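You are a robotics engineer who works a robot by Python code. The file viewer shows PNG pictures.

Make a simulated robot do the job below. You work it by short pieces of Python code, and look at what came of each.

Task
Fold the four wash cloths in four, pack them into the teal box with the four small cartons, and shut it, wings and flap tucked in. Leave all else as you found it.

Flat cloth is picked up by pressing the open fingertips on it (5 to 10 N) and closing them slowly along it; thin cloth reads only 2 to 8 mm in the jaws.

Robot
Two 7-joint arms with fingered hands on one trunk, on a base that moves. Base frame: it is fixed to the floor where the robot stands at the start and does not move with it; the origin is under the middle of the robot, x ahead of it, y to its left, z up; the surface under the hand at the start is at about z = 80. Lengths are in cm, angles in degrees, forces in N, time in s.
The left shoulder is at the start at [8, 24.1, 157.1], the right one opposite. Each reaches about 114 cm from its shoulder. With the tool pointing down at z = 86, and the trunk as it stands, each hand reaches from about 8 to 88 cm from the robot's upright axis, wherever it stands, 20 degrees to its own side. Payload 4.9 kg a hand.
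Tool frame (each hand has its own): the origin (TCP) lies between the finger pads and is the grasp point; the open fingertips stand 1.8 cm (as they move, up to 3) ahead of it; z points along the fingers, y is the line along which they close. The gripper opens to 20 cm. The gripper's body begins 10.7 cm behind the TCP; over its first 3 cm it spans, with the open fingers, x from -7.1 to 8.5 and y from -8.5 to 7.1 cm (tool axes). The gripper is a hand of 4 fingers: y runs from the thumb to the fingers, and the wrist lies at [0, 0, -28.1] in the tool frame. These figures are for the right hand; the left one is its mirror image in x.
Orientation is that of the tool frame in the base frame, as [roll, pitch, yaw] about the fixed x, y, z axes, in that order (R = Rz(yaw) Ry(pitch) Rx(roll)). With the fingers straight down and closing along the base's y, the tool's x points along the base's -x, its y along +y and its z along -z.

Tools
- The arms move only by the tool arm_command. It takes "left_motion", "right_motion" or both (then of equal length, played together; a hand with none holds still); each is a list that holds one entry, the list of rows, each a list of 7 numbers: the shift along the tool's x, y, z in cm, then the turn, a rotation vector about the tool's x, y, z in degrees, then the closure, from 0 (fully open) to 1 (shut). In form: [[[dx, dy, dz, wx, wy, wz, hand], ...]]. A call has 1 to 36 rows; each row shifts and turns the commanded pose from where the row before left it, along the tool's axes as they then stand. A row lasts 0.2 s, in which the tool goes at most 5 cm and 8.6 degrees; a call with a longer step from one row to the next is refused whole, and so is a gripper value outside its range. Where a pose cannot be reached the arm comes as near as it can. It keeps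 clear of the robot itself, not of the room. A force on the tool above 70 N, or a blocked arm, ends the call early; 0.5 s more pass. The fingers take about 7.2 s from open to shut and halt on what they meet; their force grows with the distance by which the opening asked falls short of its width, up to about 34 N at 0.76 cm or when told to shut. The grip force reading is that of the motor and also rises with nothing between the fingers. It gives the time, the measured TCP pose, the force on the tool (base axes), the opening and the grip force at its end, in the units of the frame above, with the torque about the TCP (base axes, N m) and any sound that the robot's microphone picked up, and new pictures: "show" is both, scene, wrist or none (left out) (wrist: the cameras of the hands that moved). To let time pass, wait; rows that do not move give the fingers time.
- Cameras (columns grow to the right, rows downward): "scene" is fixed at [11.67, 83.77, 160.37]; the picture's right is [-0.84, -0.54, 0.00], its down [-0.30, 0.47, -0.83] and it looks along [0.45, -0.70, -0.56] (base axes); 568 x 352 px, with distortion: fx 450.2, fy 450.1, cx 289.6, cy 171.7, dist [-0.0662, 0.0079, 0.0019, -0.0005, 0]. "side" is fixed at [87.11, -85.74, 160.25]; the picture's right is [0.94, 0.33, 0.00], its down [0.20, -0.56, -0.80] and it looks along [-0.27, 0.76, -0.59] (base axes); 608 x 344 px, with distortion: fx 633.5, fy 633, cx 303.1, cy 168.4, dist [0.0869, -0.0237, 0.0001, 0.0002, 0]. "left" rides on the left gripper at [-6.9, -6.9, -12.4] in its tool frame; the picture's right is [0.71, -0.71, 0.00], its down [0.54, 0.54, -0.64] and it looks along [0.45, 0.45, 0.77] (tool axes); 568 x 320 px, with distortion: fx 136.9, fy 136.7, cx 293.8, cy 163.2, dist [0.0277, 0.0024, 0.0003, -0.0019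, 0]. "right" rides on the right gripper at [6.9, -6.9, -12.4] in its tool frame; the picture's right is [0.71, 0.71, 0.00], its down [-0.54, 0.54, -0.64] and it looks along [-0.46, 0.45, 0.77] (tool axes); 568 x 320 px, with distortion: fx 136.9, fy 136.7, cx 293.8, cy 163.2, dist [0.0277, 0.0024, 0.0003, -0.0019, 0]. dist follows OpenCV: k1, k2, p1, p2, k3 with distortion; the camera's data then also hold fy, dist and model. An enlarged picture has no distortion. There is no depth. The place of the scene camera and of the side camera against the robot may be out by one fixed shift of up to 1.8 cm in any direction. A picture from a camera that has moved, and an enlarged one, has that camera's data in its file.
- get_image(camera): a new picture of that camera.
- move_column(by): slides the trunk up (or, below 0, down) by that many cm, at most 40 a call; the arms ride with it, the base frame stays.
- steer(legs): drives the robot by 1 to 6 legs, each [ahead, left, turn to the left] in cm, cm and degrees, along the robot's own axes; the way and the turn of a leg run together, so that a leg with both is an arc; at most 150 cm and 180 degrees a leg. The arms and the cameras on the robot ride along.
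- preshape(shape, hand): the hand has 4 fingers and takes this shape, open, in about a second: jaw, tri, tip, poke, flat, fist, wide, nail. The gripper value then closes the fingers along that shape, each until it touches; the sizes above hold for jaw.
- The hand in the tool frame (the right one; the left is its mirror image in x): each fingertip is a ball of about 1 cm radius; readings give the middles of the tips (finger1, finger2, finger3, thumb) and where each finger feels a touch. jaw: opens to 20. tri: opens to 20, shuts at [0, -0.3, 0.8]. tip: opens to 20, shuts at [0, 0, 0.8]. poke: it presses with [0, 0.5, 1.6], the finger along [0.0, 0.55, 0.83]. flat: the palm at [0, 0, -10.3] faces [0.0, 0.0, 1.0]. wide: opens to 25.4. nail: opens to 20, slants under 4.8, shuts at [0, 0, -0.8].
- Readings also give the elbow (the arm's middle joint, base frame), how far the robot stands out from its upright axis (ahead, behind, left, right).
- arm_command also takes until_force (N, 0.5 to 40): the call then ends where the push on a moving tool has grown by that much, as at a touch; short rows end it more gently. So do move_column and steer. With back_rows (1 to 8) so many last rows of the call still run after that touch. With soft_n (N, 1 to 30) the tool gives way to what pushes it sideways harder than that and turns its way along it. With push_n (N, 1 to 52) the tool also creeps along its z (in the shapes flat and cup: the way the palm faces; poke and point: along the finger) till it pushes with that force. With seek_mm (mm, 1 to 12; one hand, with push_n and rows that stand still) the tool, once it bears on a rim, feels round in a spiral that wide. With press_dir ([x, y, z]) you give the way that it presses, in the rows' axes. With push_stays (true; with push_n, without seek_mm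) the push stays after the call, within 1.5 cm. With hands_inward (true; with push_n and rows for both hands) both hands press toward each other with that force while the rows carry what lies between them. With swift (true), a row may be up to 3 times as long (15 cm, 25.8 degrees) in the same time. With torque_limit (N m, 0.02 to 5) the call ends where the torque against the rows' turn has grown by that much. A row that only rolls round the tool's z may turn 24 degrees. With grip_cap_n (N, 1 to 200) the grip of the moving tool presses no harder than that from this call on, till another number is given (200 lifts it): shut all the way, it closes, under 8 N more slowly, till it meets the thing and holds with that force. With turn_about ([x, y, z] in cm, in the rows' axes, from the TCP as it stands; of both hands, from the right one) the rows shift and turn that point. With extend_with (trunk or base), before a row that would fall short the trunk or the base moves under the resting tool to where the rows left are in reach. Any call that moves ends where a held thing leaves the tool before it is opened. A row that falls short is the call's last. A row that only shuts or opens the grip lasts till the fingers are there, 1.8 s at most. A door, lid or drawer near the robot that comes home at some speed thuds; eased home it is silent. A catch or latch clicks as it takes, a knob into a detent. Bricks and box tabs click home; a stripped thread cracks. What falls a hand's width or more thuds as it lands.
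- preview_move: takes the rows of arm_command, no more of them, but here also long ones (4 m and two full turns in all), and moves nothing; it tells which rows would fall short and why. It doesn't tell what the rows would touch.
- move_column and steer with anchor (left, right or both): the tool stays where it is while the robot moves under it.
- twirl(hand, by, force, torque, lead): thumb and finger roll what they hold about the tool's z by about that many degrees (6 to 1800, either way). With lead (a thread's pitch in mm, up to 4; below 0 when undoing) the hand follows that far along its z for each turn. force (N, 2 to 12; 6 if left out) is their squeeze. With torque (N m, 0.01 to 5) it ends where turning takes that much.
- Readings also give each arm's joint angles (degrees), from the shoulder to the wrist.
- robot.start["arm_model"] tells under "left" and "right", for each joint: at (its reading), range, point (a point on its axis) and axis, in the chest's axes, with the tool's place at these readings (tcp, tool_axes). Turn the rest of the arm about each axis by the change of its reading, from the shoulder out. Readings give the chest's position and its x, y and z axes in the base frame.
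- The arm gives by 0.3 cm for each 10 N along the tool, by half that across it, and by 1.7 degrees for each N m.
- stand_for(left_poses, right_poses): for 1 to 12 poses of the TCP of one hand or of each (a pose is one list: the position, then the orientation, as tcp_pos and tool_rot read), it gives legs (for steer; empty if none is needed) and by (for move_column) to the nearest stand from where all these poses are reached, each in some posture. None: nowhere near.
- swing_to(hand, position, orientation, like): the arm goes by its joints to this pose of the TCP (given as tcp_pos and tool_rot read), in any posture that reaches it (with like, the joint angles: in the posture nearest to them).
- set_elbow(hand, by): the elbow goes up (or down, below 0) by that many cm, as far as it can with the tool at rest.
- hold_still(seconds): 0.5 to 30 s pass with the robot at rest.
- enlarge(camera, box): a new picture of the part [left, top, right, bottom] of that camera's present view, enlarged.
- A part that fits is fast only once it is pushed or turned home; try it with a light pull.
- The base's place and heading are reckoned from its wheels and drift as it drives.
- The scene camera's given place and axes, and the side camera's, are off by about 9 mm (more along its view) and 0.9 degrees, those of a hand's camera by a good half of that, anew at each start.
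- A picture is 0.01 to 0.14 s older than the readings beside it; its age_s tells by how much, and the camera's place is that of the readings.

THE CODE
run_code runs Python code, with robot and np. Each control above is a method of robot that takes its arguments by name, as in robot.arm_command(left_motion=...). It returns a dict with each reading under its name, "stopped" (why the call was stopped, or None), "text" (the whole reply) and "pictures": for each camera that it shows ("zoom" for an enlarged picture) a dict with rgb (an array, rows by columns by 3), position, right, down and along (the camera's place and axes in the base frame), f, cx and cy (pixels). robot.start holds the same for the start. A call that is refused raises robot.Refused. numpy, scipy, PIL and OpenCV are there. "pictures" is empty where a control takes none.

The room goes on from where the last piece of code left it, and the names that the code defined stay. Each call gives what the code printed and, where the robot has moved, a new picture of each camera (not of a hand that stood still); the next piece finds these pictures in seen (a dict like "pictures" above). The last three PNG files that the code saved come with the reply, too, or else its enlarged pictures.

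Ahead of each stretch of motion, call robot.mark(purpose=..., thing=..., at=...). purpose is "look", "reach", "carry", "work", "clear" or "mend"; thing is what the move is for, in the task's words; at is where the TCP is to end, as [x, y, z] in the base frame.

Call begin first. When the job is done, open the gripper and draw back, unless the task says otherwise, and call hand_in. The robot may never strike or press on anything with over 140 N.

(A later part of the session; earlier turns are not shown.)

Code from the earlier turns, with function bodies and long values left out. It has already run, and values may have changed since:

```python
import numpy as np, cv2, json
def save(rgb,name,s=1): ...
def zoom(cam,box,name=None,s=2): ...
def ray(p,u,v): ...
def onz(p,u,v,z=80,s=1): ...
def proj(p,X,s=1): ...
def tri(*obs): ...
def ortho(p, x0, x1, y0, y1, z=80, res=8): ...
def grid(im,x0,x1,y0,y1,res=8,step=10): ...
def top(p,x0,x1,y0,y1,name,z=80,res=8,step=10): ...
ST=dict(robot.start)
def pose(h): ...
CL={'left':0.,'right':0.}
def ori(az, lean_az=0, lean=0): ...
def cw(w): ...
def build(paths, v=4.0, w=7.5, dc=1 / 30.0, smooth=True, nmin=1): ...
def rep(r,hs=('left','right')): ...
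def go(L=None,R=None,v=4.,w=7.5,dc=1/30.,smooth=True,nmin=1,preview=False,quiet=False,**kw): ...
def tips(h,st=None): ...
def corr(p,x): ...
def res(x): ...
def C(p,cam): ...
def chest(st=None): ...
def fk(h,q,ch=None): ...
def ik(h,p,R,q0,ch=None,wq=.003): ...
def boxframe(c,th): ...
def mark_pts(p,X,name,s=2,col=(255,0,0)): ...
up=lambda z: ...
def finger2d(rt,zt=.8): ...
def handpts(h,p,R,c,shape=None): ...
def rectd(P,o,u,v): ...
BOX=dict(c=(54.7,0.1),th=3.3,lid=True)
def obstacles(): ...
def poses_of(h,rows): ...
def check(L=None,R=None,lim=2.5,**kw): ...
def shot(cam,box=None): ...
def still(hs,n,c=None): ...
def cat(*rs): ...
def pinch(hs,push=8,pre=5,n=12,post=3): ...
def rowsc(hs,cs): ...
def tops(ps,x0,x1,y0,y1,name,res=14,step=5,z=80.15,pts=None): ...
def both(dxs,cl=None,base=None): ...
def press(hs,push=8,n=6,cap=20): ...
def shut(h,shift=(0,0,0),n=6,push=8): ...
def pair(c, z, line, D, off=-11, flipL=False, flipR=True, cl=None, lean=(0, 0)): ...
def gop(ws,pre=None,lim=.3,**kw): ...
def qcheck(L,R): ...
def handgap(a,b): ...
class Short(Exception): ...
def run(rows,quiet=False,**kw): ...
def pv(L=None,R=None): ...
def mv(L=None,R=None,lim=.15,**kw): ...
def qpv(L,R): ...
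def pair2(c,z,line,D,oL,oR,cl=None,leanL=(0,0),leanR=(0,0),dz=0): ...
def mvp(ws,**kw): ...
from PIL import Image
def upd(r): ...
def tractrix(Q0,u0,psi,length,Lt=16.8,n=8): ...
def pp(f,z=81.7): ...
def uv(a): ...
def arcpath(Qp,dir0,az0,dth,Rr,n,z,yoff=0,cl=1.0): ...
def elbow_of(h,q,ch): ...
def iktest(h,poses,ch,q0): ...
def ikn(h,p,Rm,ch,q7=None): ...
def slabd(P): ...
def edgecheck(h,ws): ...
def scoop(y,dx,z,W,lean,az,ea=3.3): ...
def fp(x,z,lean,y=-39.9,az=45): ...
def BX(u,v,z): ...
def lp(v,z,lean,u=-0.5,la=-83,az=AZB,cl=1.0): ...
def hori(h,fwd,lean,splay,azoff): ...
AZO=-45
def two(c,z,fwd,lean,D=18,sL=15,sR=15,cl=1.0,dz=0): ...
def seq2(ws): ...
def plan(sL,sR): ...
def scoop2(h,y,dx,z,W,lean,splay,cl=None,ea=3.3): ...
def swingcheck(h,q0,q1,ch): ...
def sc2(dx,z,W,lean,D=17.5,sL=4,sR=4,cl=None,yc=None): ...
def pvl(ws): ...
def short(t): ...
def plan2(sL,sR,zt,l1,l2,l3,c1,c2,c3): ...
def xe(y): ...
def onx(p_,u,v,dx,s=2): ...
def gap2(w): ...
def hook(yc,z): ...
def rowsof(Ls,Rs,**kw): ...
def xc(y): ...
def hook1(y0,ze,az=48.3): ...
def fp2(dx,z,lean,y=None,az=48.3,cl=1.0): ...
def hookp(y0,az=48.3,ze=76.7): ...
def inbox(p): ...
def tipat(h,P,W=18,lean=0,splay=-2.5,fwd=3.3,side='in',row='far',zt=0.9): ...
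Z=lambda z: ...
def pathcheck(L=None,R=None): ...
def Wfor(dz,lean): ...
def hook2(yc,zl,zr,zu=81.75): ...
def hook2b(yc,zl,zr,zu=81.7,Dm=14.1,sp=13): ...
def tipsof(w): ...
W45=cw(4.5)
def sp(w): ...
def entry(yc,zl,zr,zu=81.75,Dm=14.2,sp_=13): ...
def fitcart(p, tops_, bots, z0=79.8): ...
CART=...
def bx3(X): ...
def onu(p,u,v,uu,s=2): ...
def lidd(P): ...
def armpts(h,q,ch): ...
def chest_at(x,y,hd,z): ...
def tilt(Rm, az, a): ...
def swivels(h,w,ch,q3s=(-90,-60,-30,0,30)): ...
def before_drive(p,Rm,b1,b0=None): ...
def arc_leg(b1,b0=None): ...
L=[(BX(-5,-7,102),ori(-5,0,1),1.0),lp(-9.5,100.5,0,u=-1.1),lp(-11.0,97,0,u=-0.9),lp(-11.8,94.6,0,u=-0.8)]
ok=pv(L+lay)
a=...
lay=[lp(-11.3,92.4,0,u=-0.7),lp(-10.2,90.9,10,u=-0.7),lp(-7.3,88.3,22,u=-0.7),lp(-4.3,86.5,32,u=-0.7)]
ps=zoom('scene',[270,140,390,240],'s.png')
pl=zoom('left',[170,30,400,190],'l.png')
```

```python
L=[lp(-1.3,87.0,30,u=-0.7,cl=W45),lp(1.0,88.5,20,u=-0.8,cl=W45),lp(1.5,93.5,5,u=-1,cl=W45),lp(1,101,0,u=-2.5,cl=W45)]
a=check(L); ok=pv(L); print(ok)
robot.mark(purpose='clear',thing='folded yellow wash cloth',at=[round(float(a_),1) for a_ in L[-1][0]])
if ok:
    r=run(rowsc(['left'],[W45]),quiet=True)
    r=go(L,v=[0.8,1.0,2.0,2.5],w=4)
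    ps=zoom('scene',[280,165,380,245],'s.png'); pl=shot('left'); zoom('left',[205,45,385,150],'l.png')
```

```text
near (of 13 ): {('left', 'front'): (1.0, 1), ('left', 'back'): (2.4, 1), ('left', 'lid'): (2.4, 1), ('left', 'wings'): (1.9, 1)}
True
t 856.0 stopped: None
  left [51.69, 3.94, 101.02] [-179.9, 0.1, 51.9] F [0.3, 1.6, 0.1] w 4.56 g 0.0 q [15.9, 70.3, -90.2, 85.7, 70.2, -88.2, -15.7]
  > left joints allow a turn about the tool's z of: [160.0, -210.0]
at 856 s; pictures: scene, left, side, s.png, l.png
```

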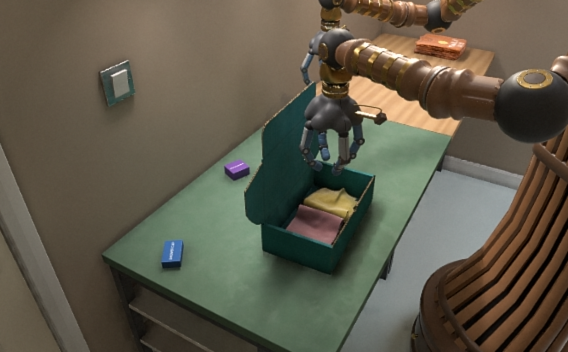

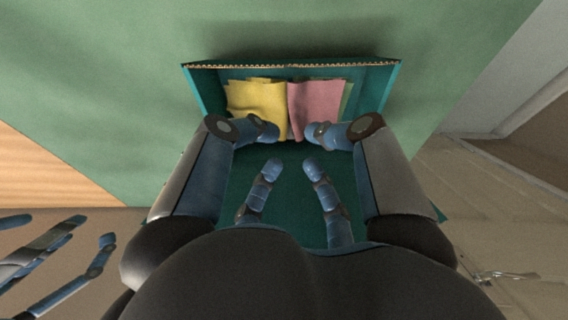

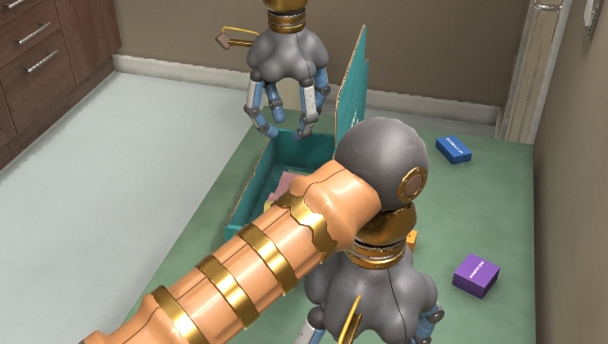

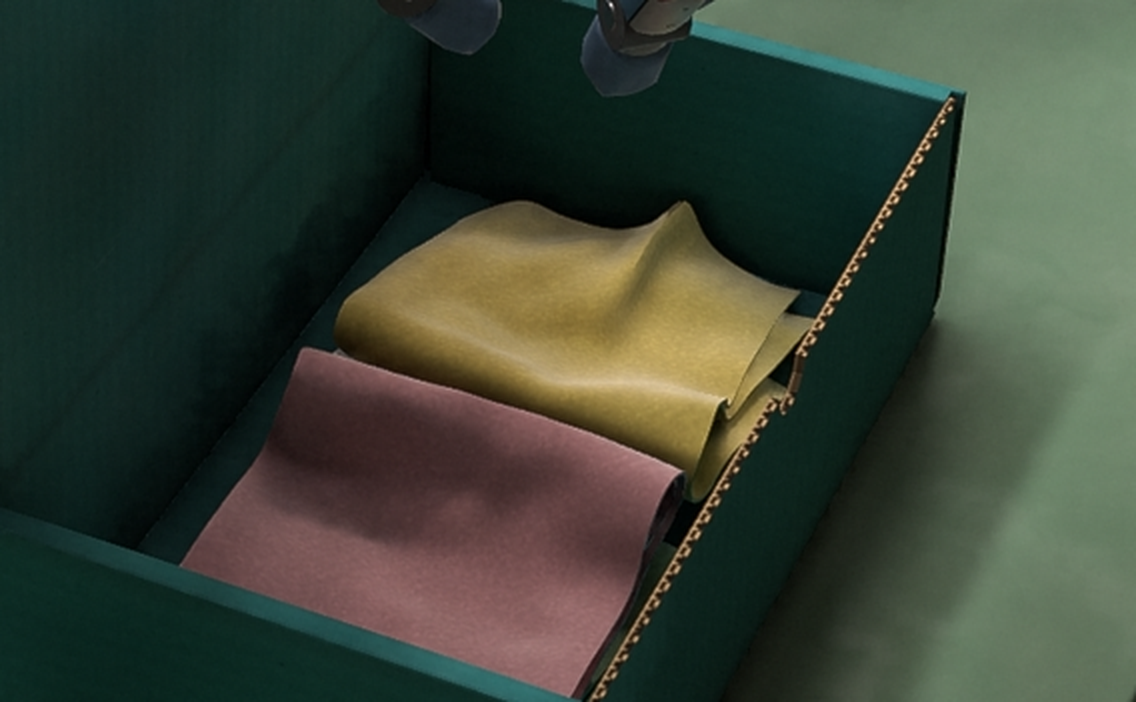

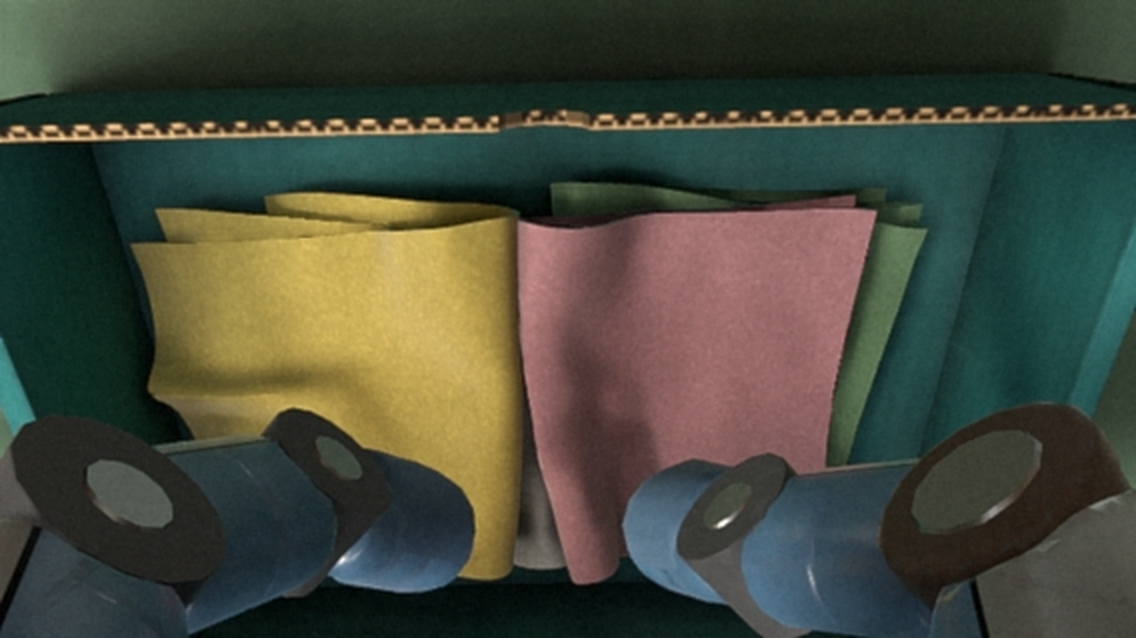

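```python
pz=zoom('left',[205,45,385,150],'l.png'); pS=C(ps,'scene')
for nm,a,b in (('T',(133,243),(801,291)),('ridge',(148,388),(683,201)),('pink fold front',(520,220),(682,474)),('pink fold back',(572,580),(300,349)),('rim notch R',(503,122),(806,335))):
    X,e=tri((pz,*a,2),(pS,*b,2)); print(nm,bx3(X),np.round(e,2))
for nm,u,v,zs in (('T',133,243,(83,84)),('M',157,208,(82.5,83.5)),('B',265,197,(82,83)),('floor R',93,143,(80.1,)),('floor L',1003,126,(80.1,)),('pink outer',877,210,(82.5,)),('green outer',926,228,(81,)),('yellow fold',517,212,(83,))):
    print(nm,[inbox(onz(pz,u,v,z,2)).tolist() for z in zs])
for nm,u,v in(('FR',181,64),('FL',401,60)): print(nm,inbox(onz(pl,u,v,89)))
```

```text
T [ -5.8 -12.8  82.2] [0.51 0.51]
ridge [ -1.6 -12.9  84.2] [0.64 0.64]
pink fold front [-6.6  0.  84.4] [0.75 0.75]
pink fold back [ 5.3  1.5 85.6] [0.84 0.84]
rim notch R [-9.7 -0.  90.9] [0.59 0.59]
T [[-6.4, -12.5], [-6.6, -12.0]]
M [[-7.3, -11.6], [-7.5, -11.2]]
B [[-7.6, -8.3], [-7.7, -8.0]]
floor R [[-8.8, -14.1]]
floor L [[-9.3, 15.5]]
pink outer [[-7.3, 11.2]]
green outer [[-6.5, 13.4]]
yellow fold [[-7.3, -0.2]]
FR [-10.  -14.8]
FL [-10.6  16.2]
at 856 s; pictures: l.png
```

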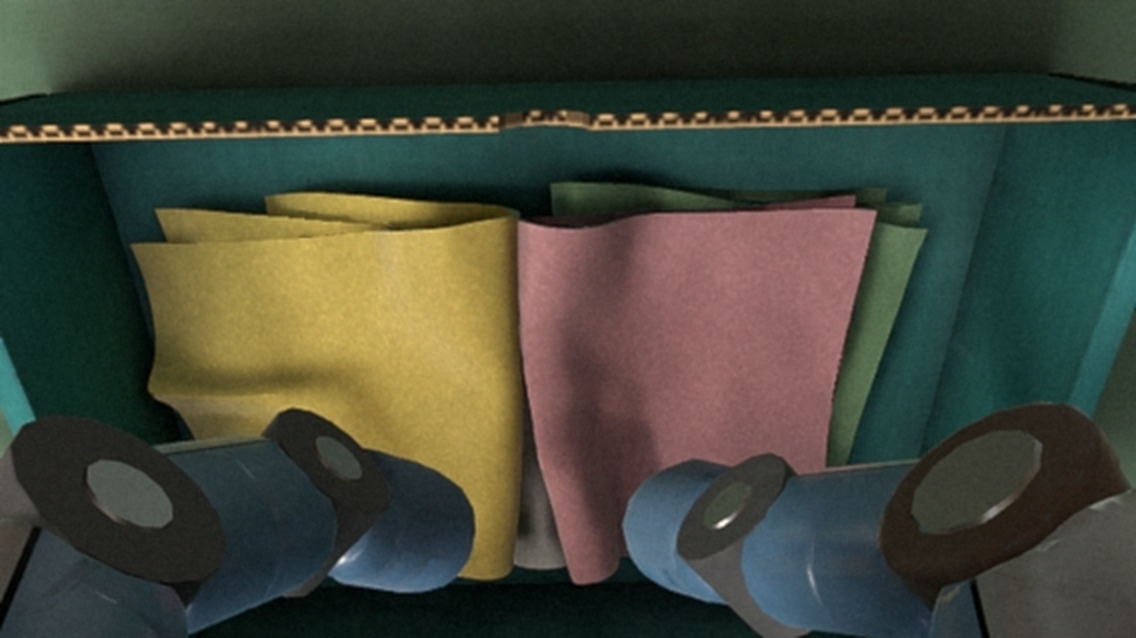

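```python
def predict(h,ws,show=True):
    rows=build({h:ws},2.5,6,1,False)[h]; q=np.array(ST[h+'_joint angles'],float); ch=chest(); out=[]
    for (p,Rm,c) in poses_of(h,rows):
        q,e,el=ik(h,np.array(p),Rm,q,ch); out.append((round(float(lidd(armpts(h,q,ch)).min()),1),round(float(lidd(handpts(h,np.array(p),Rm,c)).min()),1),round(float(e),1)))
    o=np.array(out)
    if show: print(h,'arm',o[:,0].min(),'hand',o[:,1].min(),'at',int(o[:,1].argmin()),'of',len(o),'ikerr',o[:,2].max(),'q end',np.round(q))
    return o
def nowclear(h): return round(float(lidd(armpts(h,np.array(ST[h+'_joint angles'],float),chest())).min()),1),round(float(lidd(handpts(h,*pose(h),CL[h])).min()),1)
k=CART['soap']; Rso=tilt(hori('right',97,0,0,AZO),7,8); Wso=cw(11.5)
R=[(np.array([77.5,-22,93.]),Rso,Wso)]
L=[(BX(-13,23,102),ori(-38,0,0),cw(8))]
predict('right',R+[(np.array([76,-14,87.]),Rso,Wso),(np.array([*k['c'],82.2]),Rso,Wso)]); ok=pv(L,R); print(ok)
if ok:
    robot.mark(purpose='reach',thing='soap carton',at=[74.0,-13.2,82.2])
    r=go(L,R,v=2.5,w=5); print(nowclear('right'),ST['right_elbow'])
    pr=shot('right'); save(pr['rgb'],'r.png',2)
    tops([pr],58,96,-24,10,'t.png',res=18,z=82.4,pts=[[*CART[n]['c'],0] for n in CART])
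```

```text
right arm 7.5 hand 1.2 at 13 of 14 ikerr 0.0 q end [ 48.  48. -78.  68.  54. -88. -77.]
True
t 858.7 stopped: None
  left [38.33, 24.35, 102.1] [179.9, 0.1, 52.3] F [-0.2, -0.2, -1.6] w 7.96 g 0.0 q [37.9, 72.8, -92.2, 87.9, 72.8, -87.1, -34.7]
  right [77.47, -22.04, 93.05] [174.6, -5.9, -127.5] F [1.2, 1.7, -0.9] w 11.42 g 0.1 q [63.5, 55.9, -84.8, 85.4, 62.3, -95.8, -74.3]
  > left joints allow a turn about the tool's z of: [140.0, -230.0]
  > right joints allow a turn about the tool's z of: [260.0, -100.0]
(16.9, 3.5) [61.9, -58.6, 122.3]
at 859 s; pictures: scene, right, left, side, r.png, t.png
```

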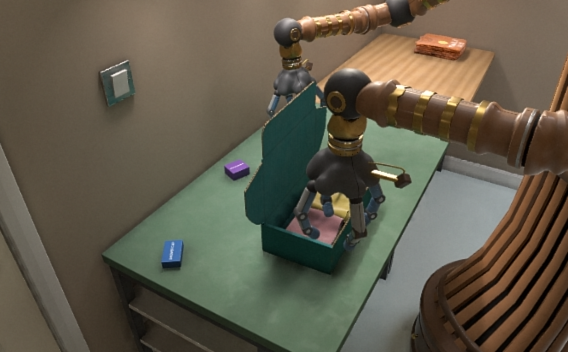

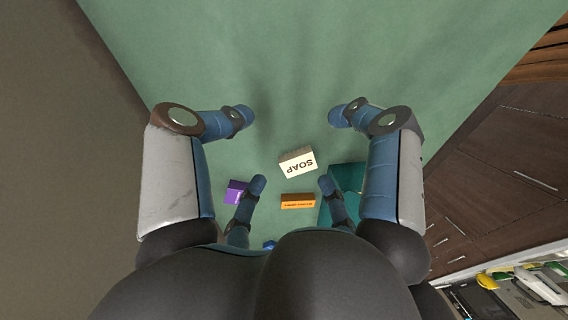

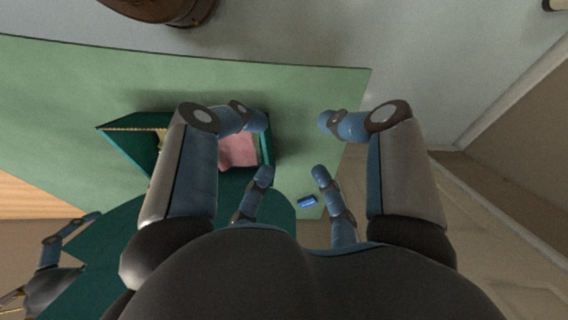

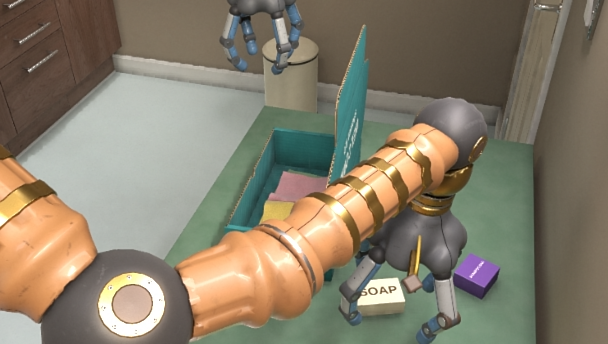

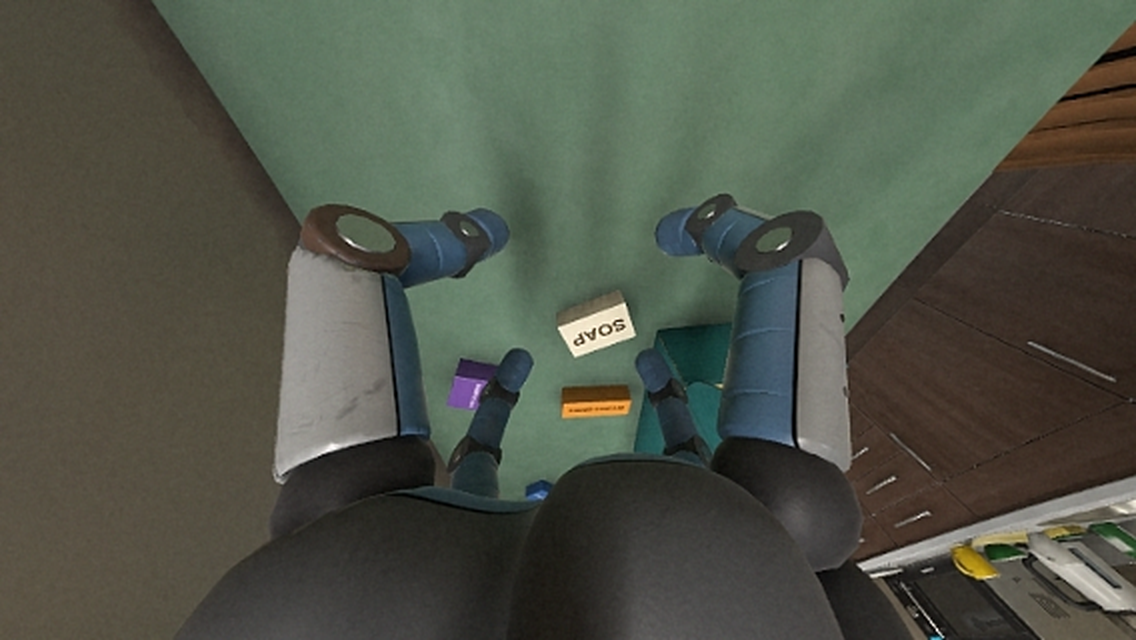

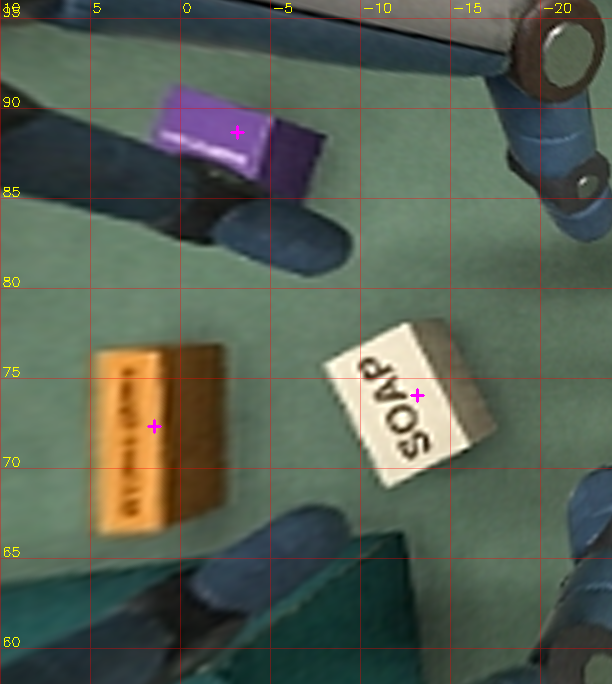

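```python
pz=zoom('right',[265,135,345,215],'r.png')
print(fitcart(pr,[(557,327),(574,357),(636,334),(625,304)],{0:(557,313),3:(619,290)}))
print(fitcart(pr,[(561,402),(561,419),(631,416),(631,400)],{0:(563,387),3:(628,385)}))
print('box back right bottom',inbox(onz(pr,657,330,79.8,2)))
cs=np.array([73.5,-12.5])
R=[(np.array([*(cs+[1.5,-1.0]),86.6]),Rso,Wso)]
predict('right',R)
r=go(None,R,v=1.5,w=5); print(nowclear('right'),ST['right_elbow'])
pr=shot('right'); im=cv2.resize(pr['rgb'],None,fx=2,fy=2,interpolation=cv2.INTER_CUBIC)
for u,v in proj(pr,tips('right'),2): cv2.drawMarker(im,(int(u),int(v)),(255,0,255),cv2.MARKER_CROSS,12,2)
Image.fromarray(im).save('r.png')
tops([pr],60,88,-24,6,'t.png',res=22,z=82.35,pts=[[*cs,0]])
```

```text
(array([ 73.53, -12.09, 116.63,   4.9 ,   7.67,   2.67]), 0.9)
(array([71.43,  2.78, 90.68,  3.84, 10.3 ,  2.76]), 3.1)
box back right bottom [  9.  -14.6]
right arm 9.9 hand 2.1 at 4 of 5 ikerr 0.0 q end [ 51.  54. -84.  72.  61. -88. -73.]
t 860.9 stopped: None
  right [74.99, -13.36, 86.51] [174.2, -5.8, -128.0] F [1.0, 0.2, 0.4] w 11.42 g 0.0 q [51.2, 53.4, -83.8, 73.5, 60.3, -88.6, -72.4]
  > right joints allow a turn about the tool's z of: [270.0, -100.0]
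(9.6, 2.2) [61.2, -50.5, 120.7]
at 861 s; pictures: scene, right, side, r.png, t.png
```

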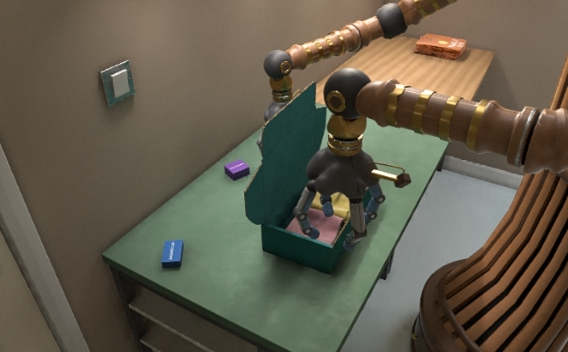

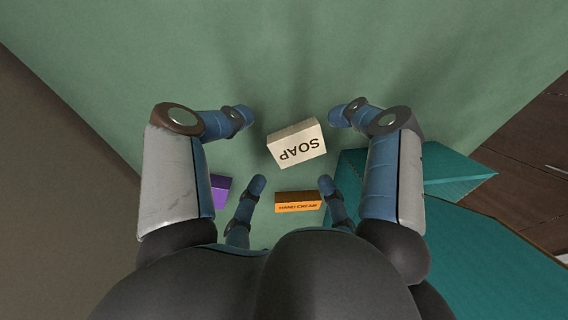

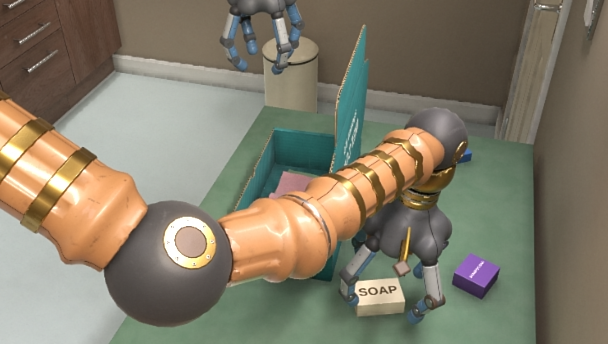

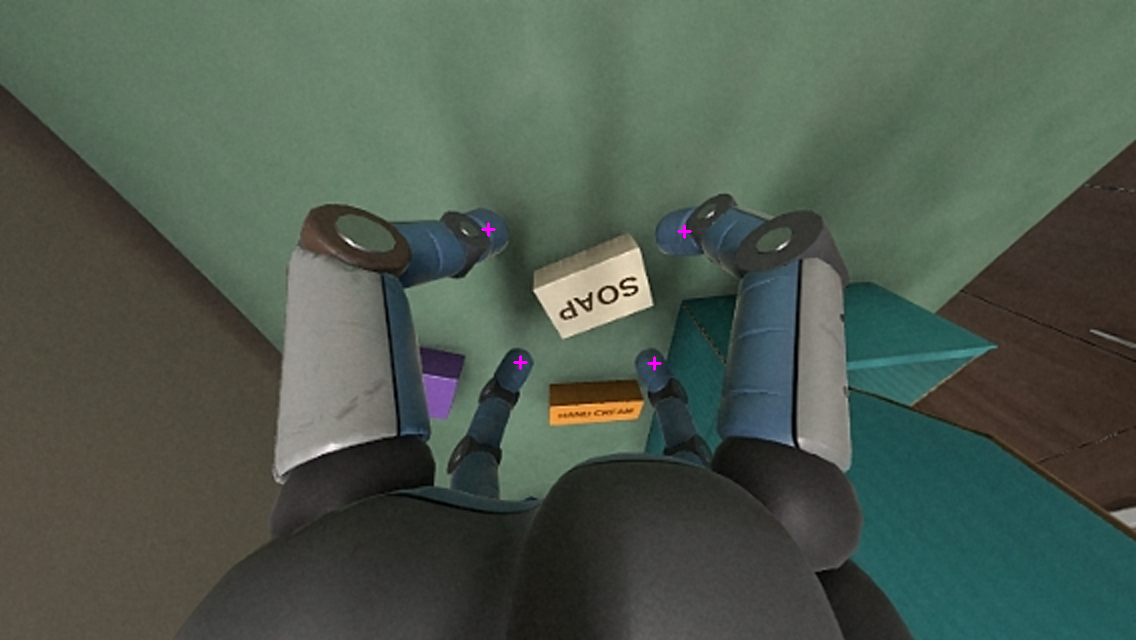

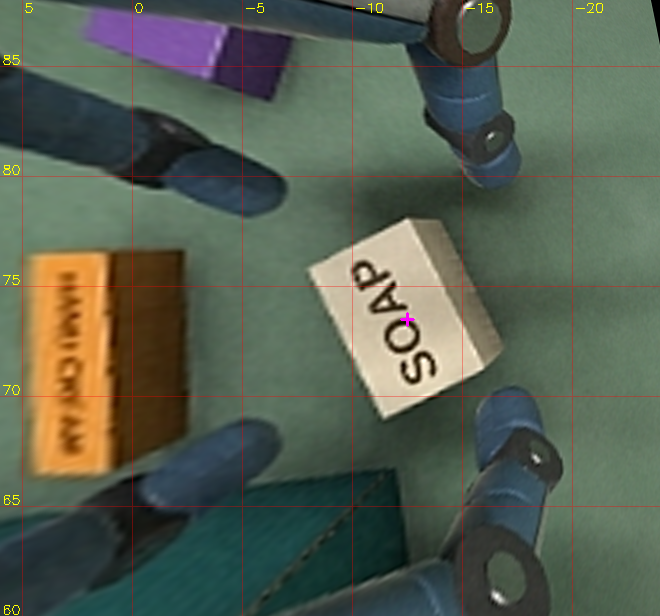

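```python
def RC(p):
    q=dict(p); q['cx']=p['cx']-2.0*p['f']/136.9; q['cy']=p['cy']+0.4*p['f']/136.9; return q
print(fitcart(RC(pr),[(533,289),(563,338),(654,305),(639,248)],{0:(533,273),3:(630,233)}))
print(fitcart(RC(pr),[(550,405),(551,425),(640,419),(642,398)],{0:(551,384),3:(636,380)}))
print('corner',np.round(onz(RC(pr),683,300,79.8,2),1),'rim FR',np.round(onz(RC(pr),997,347,89,2),1),'rim BR',np.round(onz(RC(pr),848,358,89,2),1))
BOX['c']=tuple(BX(-0.6,0.8,0)[:2]); BOX['th']=8.0; print(BOX, BX(9.2,-15.5,0),BX(-9.2,-15.5,0))
cs=np.array([73.25,-12.1]); Rso=tilt(hori('right',98,0,0,AZO),8,6)
R=[(np.array([*(cs+[0.3,-0.2]),84.3]),Rso,Wso),(np.array([*cs,82.35]),Rso,Wso)]
o=predict('right',R)
if o[:,1].min()>0.4:
    r=go(None,R,v=[1.0,0.7],w=3)
    rows={'right':[[0,0,0,0,0,0,float(c)] for c in np.linspace(Wso,0.85,15)[1:]]}
    r=run(rows,grip_cap_n=10); print(np.round(tips('right'),1))
    zoom('right',[210,80,380,220],'r.png')
```

```text
(array([ 73.17, -11.95, 116.84,   5.17,   7.72,   2.38]), 1.0)
(array([71.04,  2.47, 92.29,  3.6 ,  9.78,  2.64]), 2.9)
corner [ 64.5 -10.3  79.8] rim FR [ 47.5 -13.1  89. ] rim BR [ 58.2 -12.2  89. ]
{'c': (np.float64(53.50697683429109), np.float64(3.920915315269969)), 'th': 8.0, 'lid': True} [ 64.77 -10.15   0.  ] [ 46.55 -12.71   0.  ]
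right arm 7.5 hand 0.6 at 1 of 2 ikerr 0.0 q end [ 49.  51. -86.  70.  57. -84. -73.]
t 862.6 stopped: None
  right [73.26, -12.12, 82.41] [175.7, -4.1, -126.8] F [0.5, -0.3, -0.2] w 11.42 g 0.0 q [49.8, 50.6, -85.6, 72.3, 56.3, -84.5, -72.2]
  > right_touch: [-, -, [-6.63, -0.65, 1.93], -]
  > right joints allow a turn about the tool's z of: [270.0, -100.0]
t 867.1 stopped: None
  right [73.28, -12.12, 82.42] [175.7, -4.1, -126.9] F [1.6, -0.2, -0.7] w 7.34 g 9.9 q [49.9, 50.6, -85.6, 72.3, 56.3, -84.5, -72.2]
  > right_touch: [[4.29, -0.23, 0.69], [0.24, 2.52, 0.39], [-4.31, 0.25, 0.73], [-0.26, -3.27, 0.65]]
  > right joints allow a turn about the tool's z of: [270.0, -100.0]
[[ 70.3 -16.   82. ]
 [ 70.6 -10.2  82.3]
 [ 76.2  -8.2  81.2]
 [ 76.4 -14.6  81.5]]
at 867 s; pictures: scene, right, side, r.png
```

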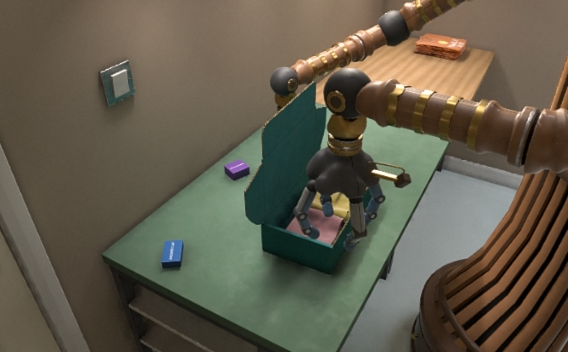

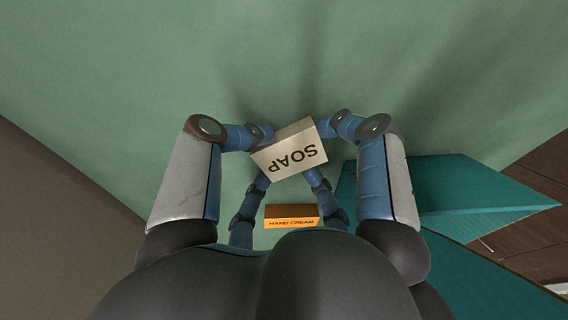

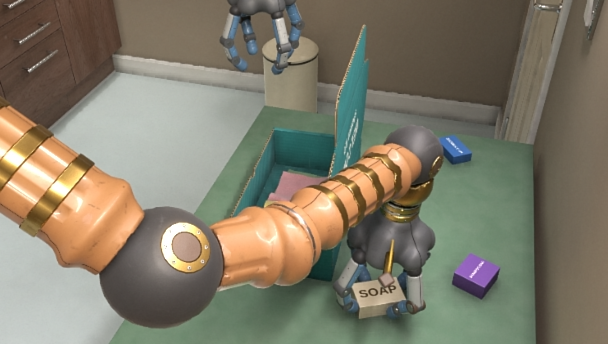

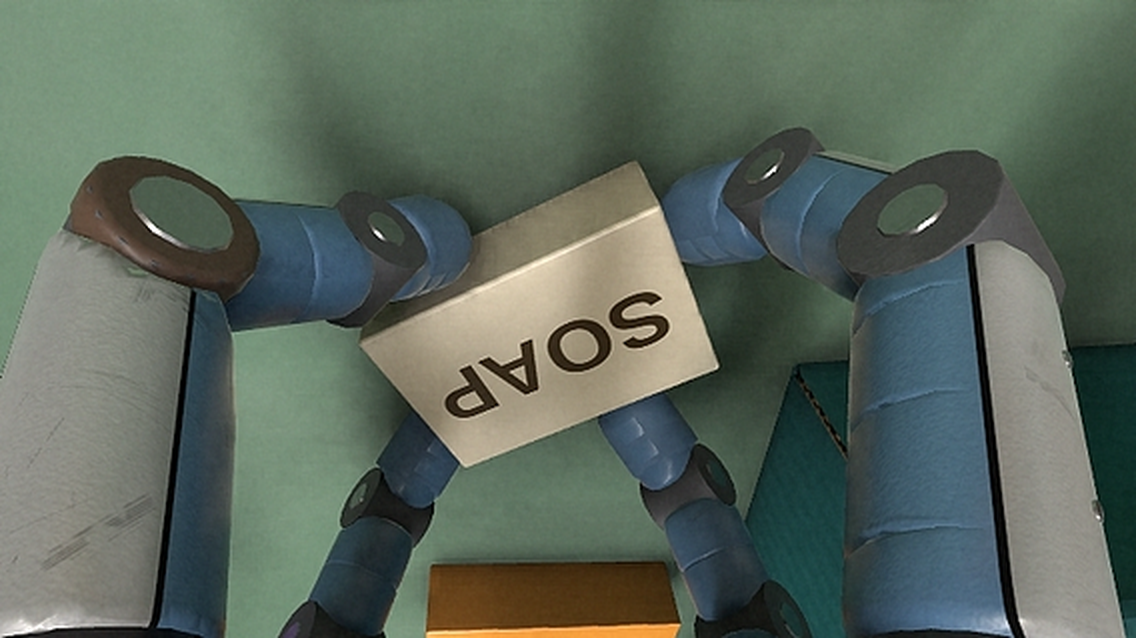

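```python
c_=CL['right']; Rb=tilt(hori('right',98,0,0,AZO),8,2)
R=[(np.array([*(cs+[1.2,-1.0]),86]),Rso,c_),(BX(19,-29,92),Rso,c_),(BX(14,-34.5,95),Rso,c_),(BX(4,-34.5,97),Rb,c_),(BX(-1.5,-28,97.5),Rb,c_),(BX(-1.5,-11,96),Rb,c_)]
o=predict('right',[(p,Rm,cw(8)) for p,Rm,c in R]); ok=pv(None,R); print(ok)
robot.mark(purpose='carry',thing='soap carton into the teal box',at=[round(float(a),1) for a in BX(-0.5,-7.3,85.5)])
if ok and o[:,:2].min()>0.8:
    r=go(None,R,v=[1.5,3,3,3,3,2.5],w=4); print(nowclear('right'),ST['right_elbow'])
    pr=shot('right'); save(pr['rgb'],'r.png',2); pz=zoom('right',[210,60,400,220],'rz.png'); ps=zoom('scene',[270,130,400,240],'s.png')
```

```text
right arm 8.5 hand 1.2 at 15 of 24 ikerr 0.0 q end [  47.   47.  -85.  105.   51. -103.  -43.]
True
t 872.4 stopped: None
  right [53.45, -7.3, 95.99] [178.3, -1.4, -126.8] F [1.2, 0.2, -0.7] w 7.38 g 9.8 q [47.9, 55.4, -92.6, 106.7, 57.9, -96.7, -37.8]
  > right_touch: [[4.21, -0.2, 0.78], [0.29, 2.53, 0.39], [-4.33, 0.21, 0.79], [-0.29, -3.26, 0.7]]
  > right joints allow a turn about the tool's z of: [220.0, -140.0]
(9.6, 3.1) [61.6, -48.4, 121.4]
at 872 s; pictures: scene, right, side, r.png, rz.png, s.png
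```

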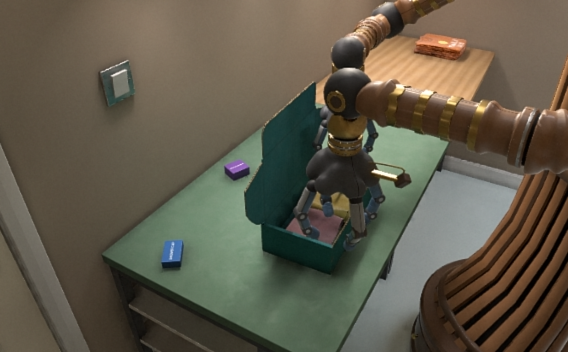

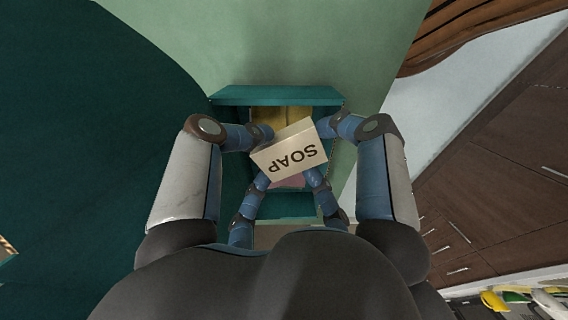

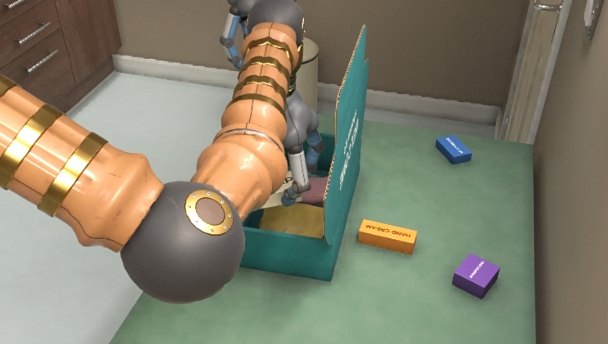

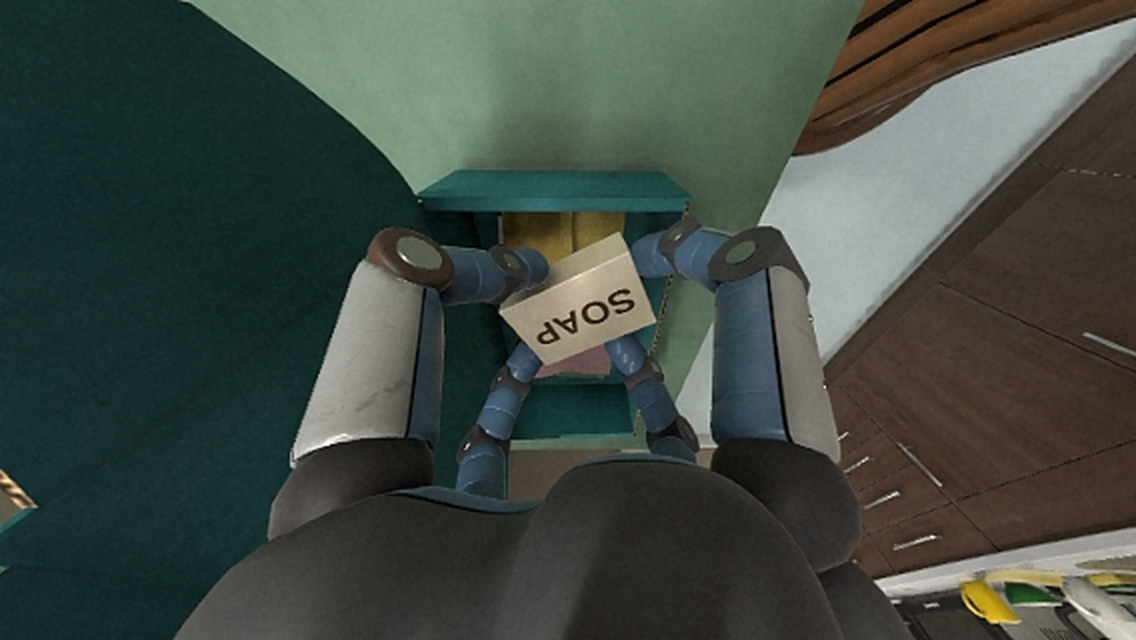

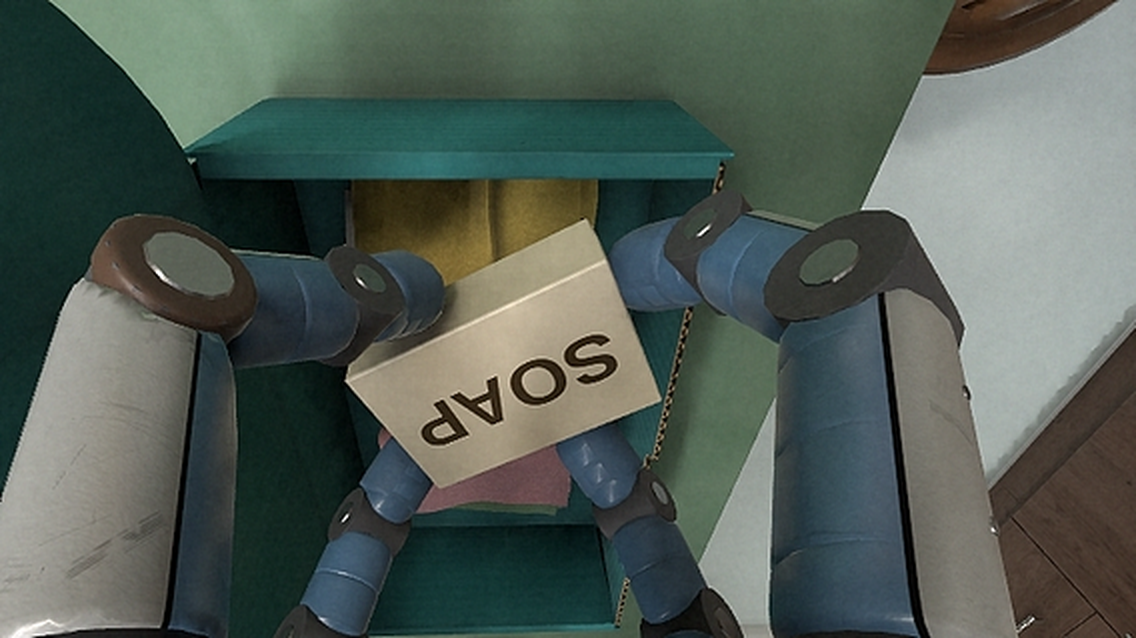

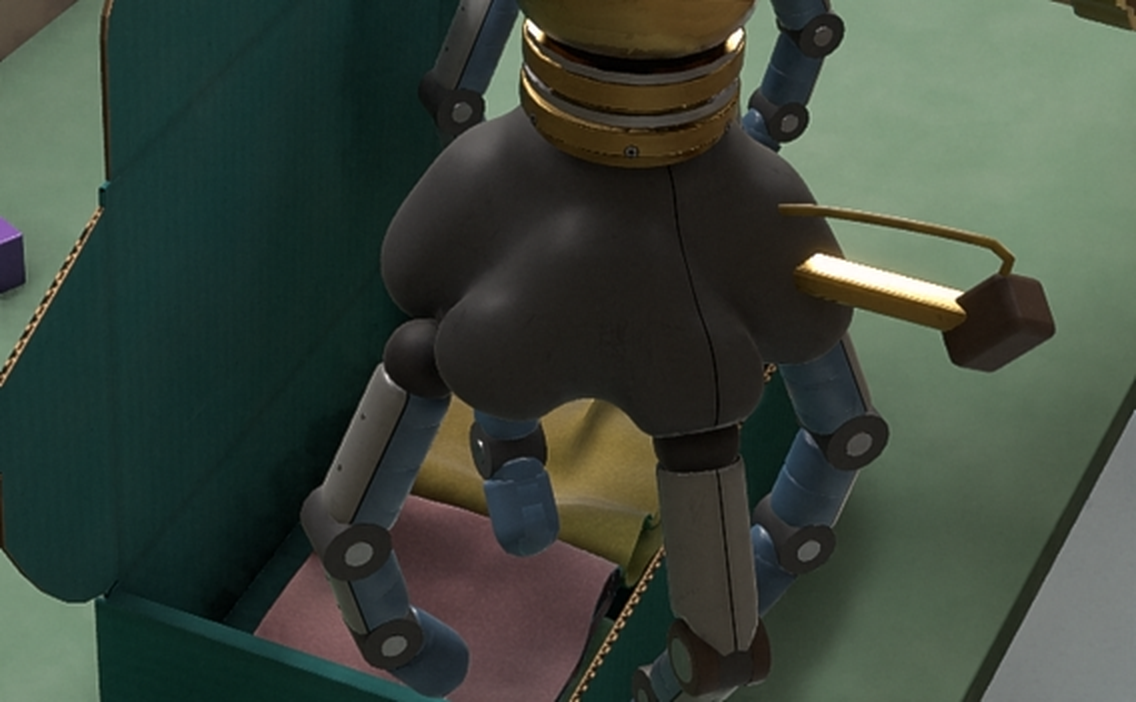

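```python
R=[(BX(-0.8,-4.5,94.5),Rb,c_)]
r=go(None,R,v=2,w=4,quiet=True)
pr=shot('right'); pz=zoom('right',[210,50,400,170],'rz.png'); pl=zoom('left',[90,100,290,220],'l.png')
```

```text
at 874 s; pictures: scene, right, side, rz.png, l.png
```

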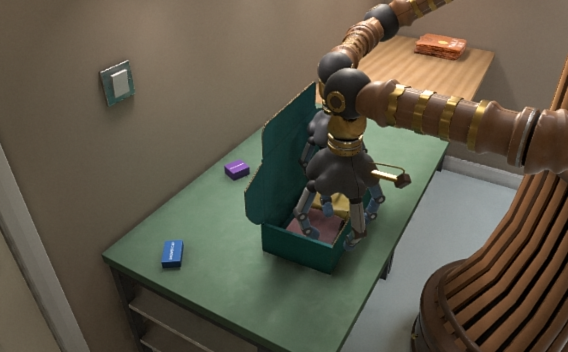

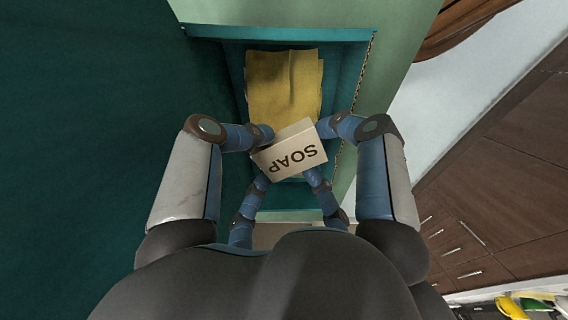

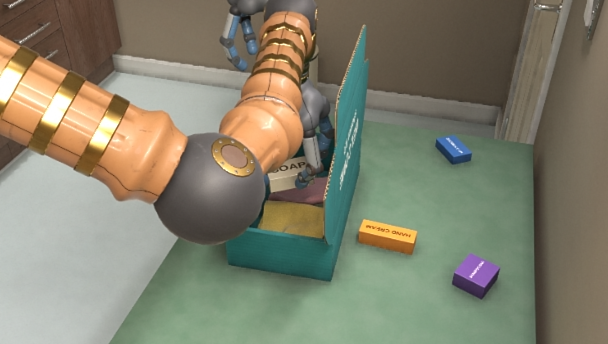

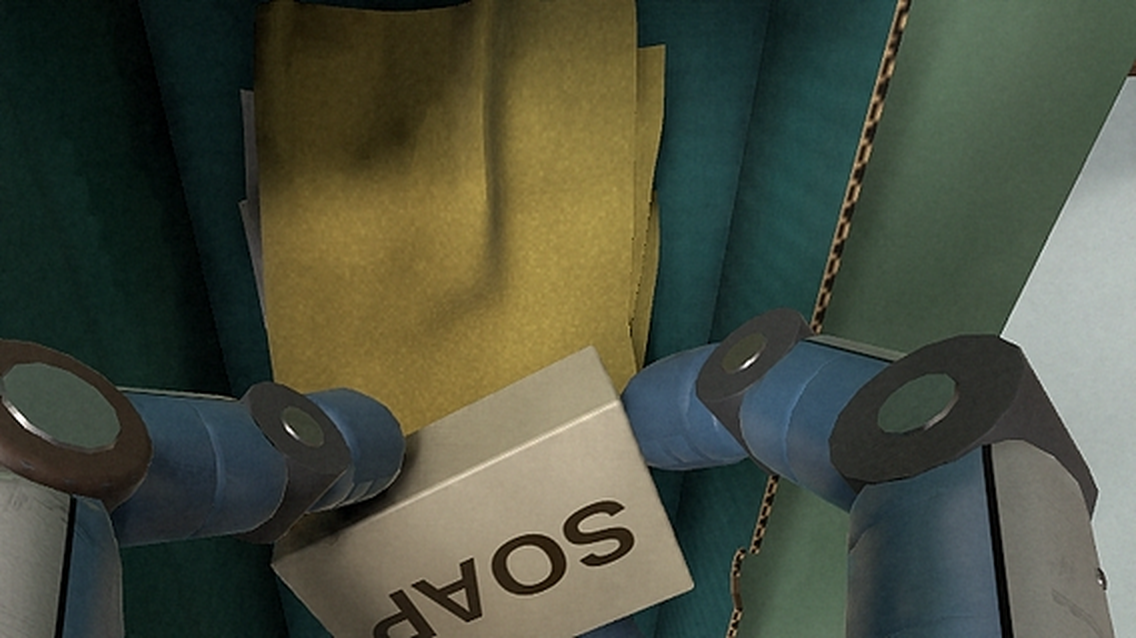

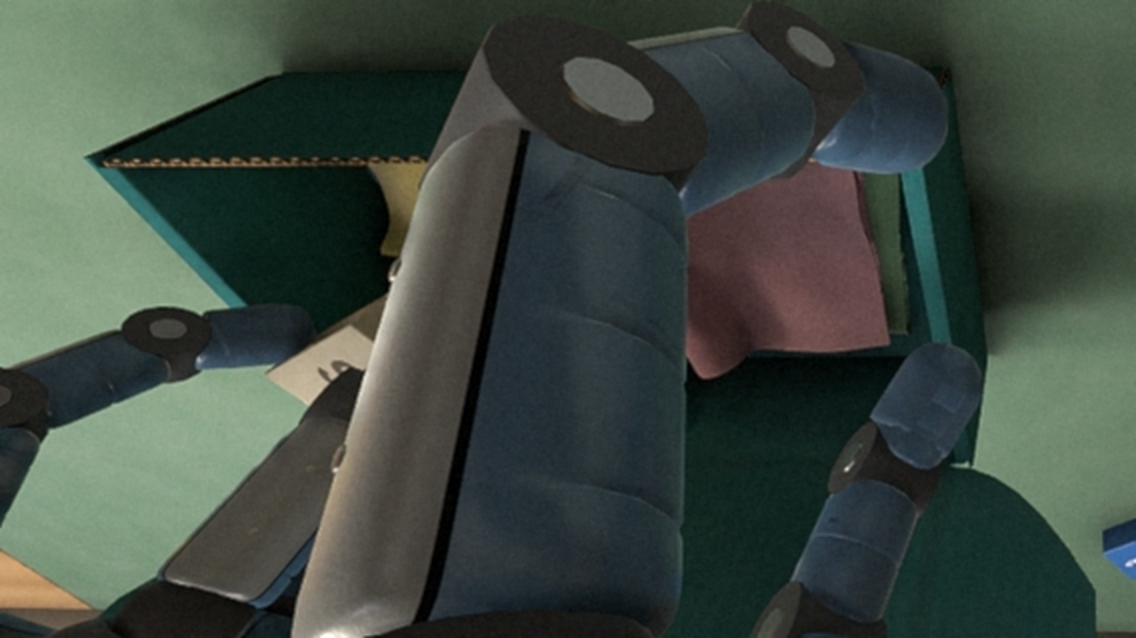

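```python
pz=zoom('right',[285,38,345,112],'rz.png'); P_=RC(pr)
for nm,u,v,z in (('T',317.5,48.5,83),('M',323.5,59.5,82.5),('B',322.5,86,82),('floor',341,42,80.1),('rim FR',377,29,89),('rim BR',182,23,89),('white back',245,67,81.5)): print(nm,inbox(onz(P_,u,v,z)))
```

```text
T [ -4.6 -14. ]
M [ -5.7 -12.9]
B [-6.2 -9.5]
floor [ -8.5 -14.7]
rim FR [ -9.  -15.3]
rim BR [  8.7 -15.5]
white back [  5.8 -11.8]
at 874 s; pictures: rz.png
```

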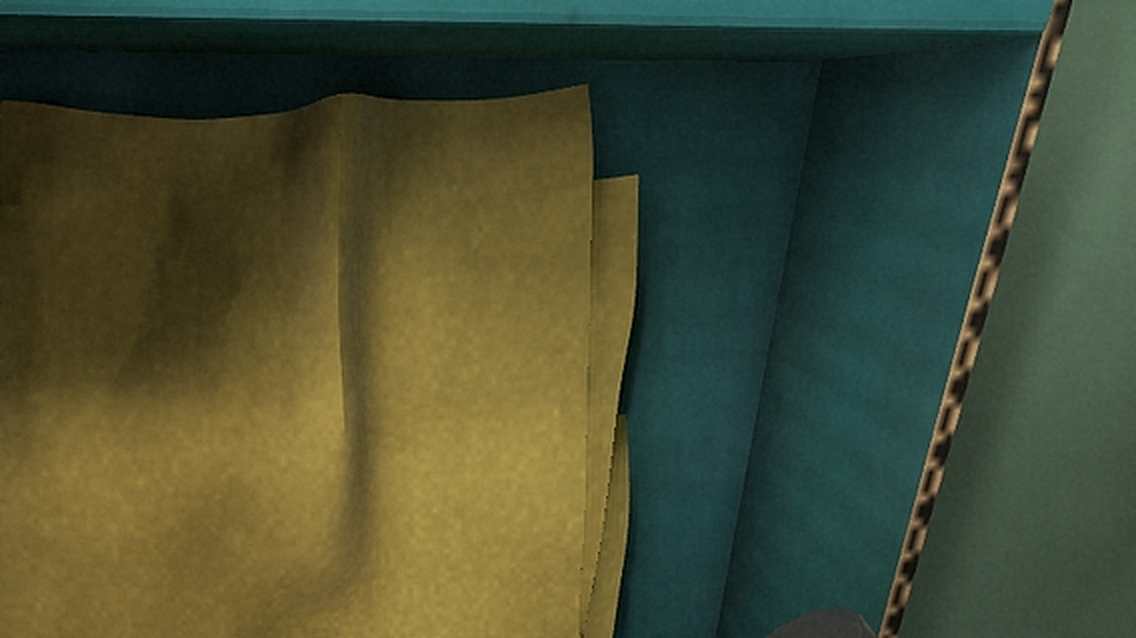

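```python
Rp=tilt(tilt(hori('right',98,0,0,AZO),8,2),-82,4)
R=[(BX(-0.5,4,92.5),Rp,c_),(BX(-0.2,6.3,88.5),Rp,c_),(BX(-0.2,6.4,85.2),Rp,c_)]
Rchk=[(p,Rm,cw(9.4)) for p,Rm,c in R]
a=check(None,Rchk); o=predict('right',Rchk); ok=pv(None,R); print(ok)
robot.mark(purpose='carry',thing='soap carton into the teal box',at=[round(float(a_),1) for a_ in R[-1][0]])
if ok and a>0.3:
    r=go(None,R,v=[2,1.2,0.6],w=4); print(nowclear('right'))
    pz=zoom('right',[190,60,400,220],'rz.png'); pl=zoom('left',[130,100,310,220],'l.png')
```

```text
near (of 10 ): {('right', 'front'): (1.6, 9), ('right', 'back'): (1.5, 9), ('right', 'bL'): (1.6, 9), ('right', 'lid'): (1.4, 9), ('right', 'wings'): (0.9, 9)}
right arm 3.9 hand 1.2 at 5 of 7 ikerr 0.0 q end [ 21.  54. -85.  70.  57. -78. -46.]
True
t 877.4 stopped: None
  right [52.46, 10.34, 85.17] [175.8, 1.5, -127.2] F [0.2, 1.2, -1.7] w 7.28 g 9.6 q [21.7, 53.8, -84.8, 71.4, 55.8, -78.9, -45.2]
  > right_touch: [[4.14, -0.15, 0.7], [0.27, 2.44, 0.37], [-4.33, 0.14, 0.85], [-0.35, -3.12, 0.6]]
  > right joints allow a turn about the tool's z of: [240.0, -130.0]
(4.3, 1.6)
at 877 s; pictures: scene, right, side, rz.png, l.png
```

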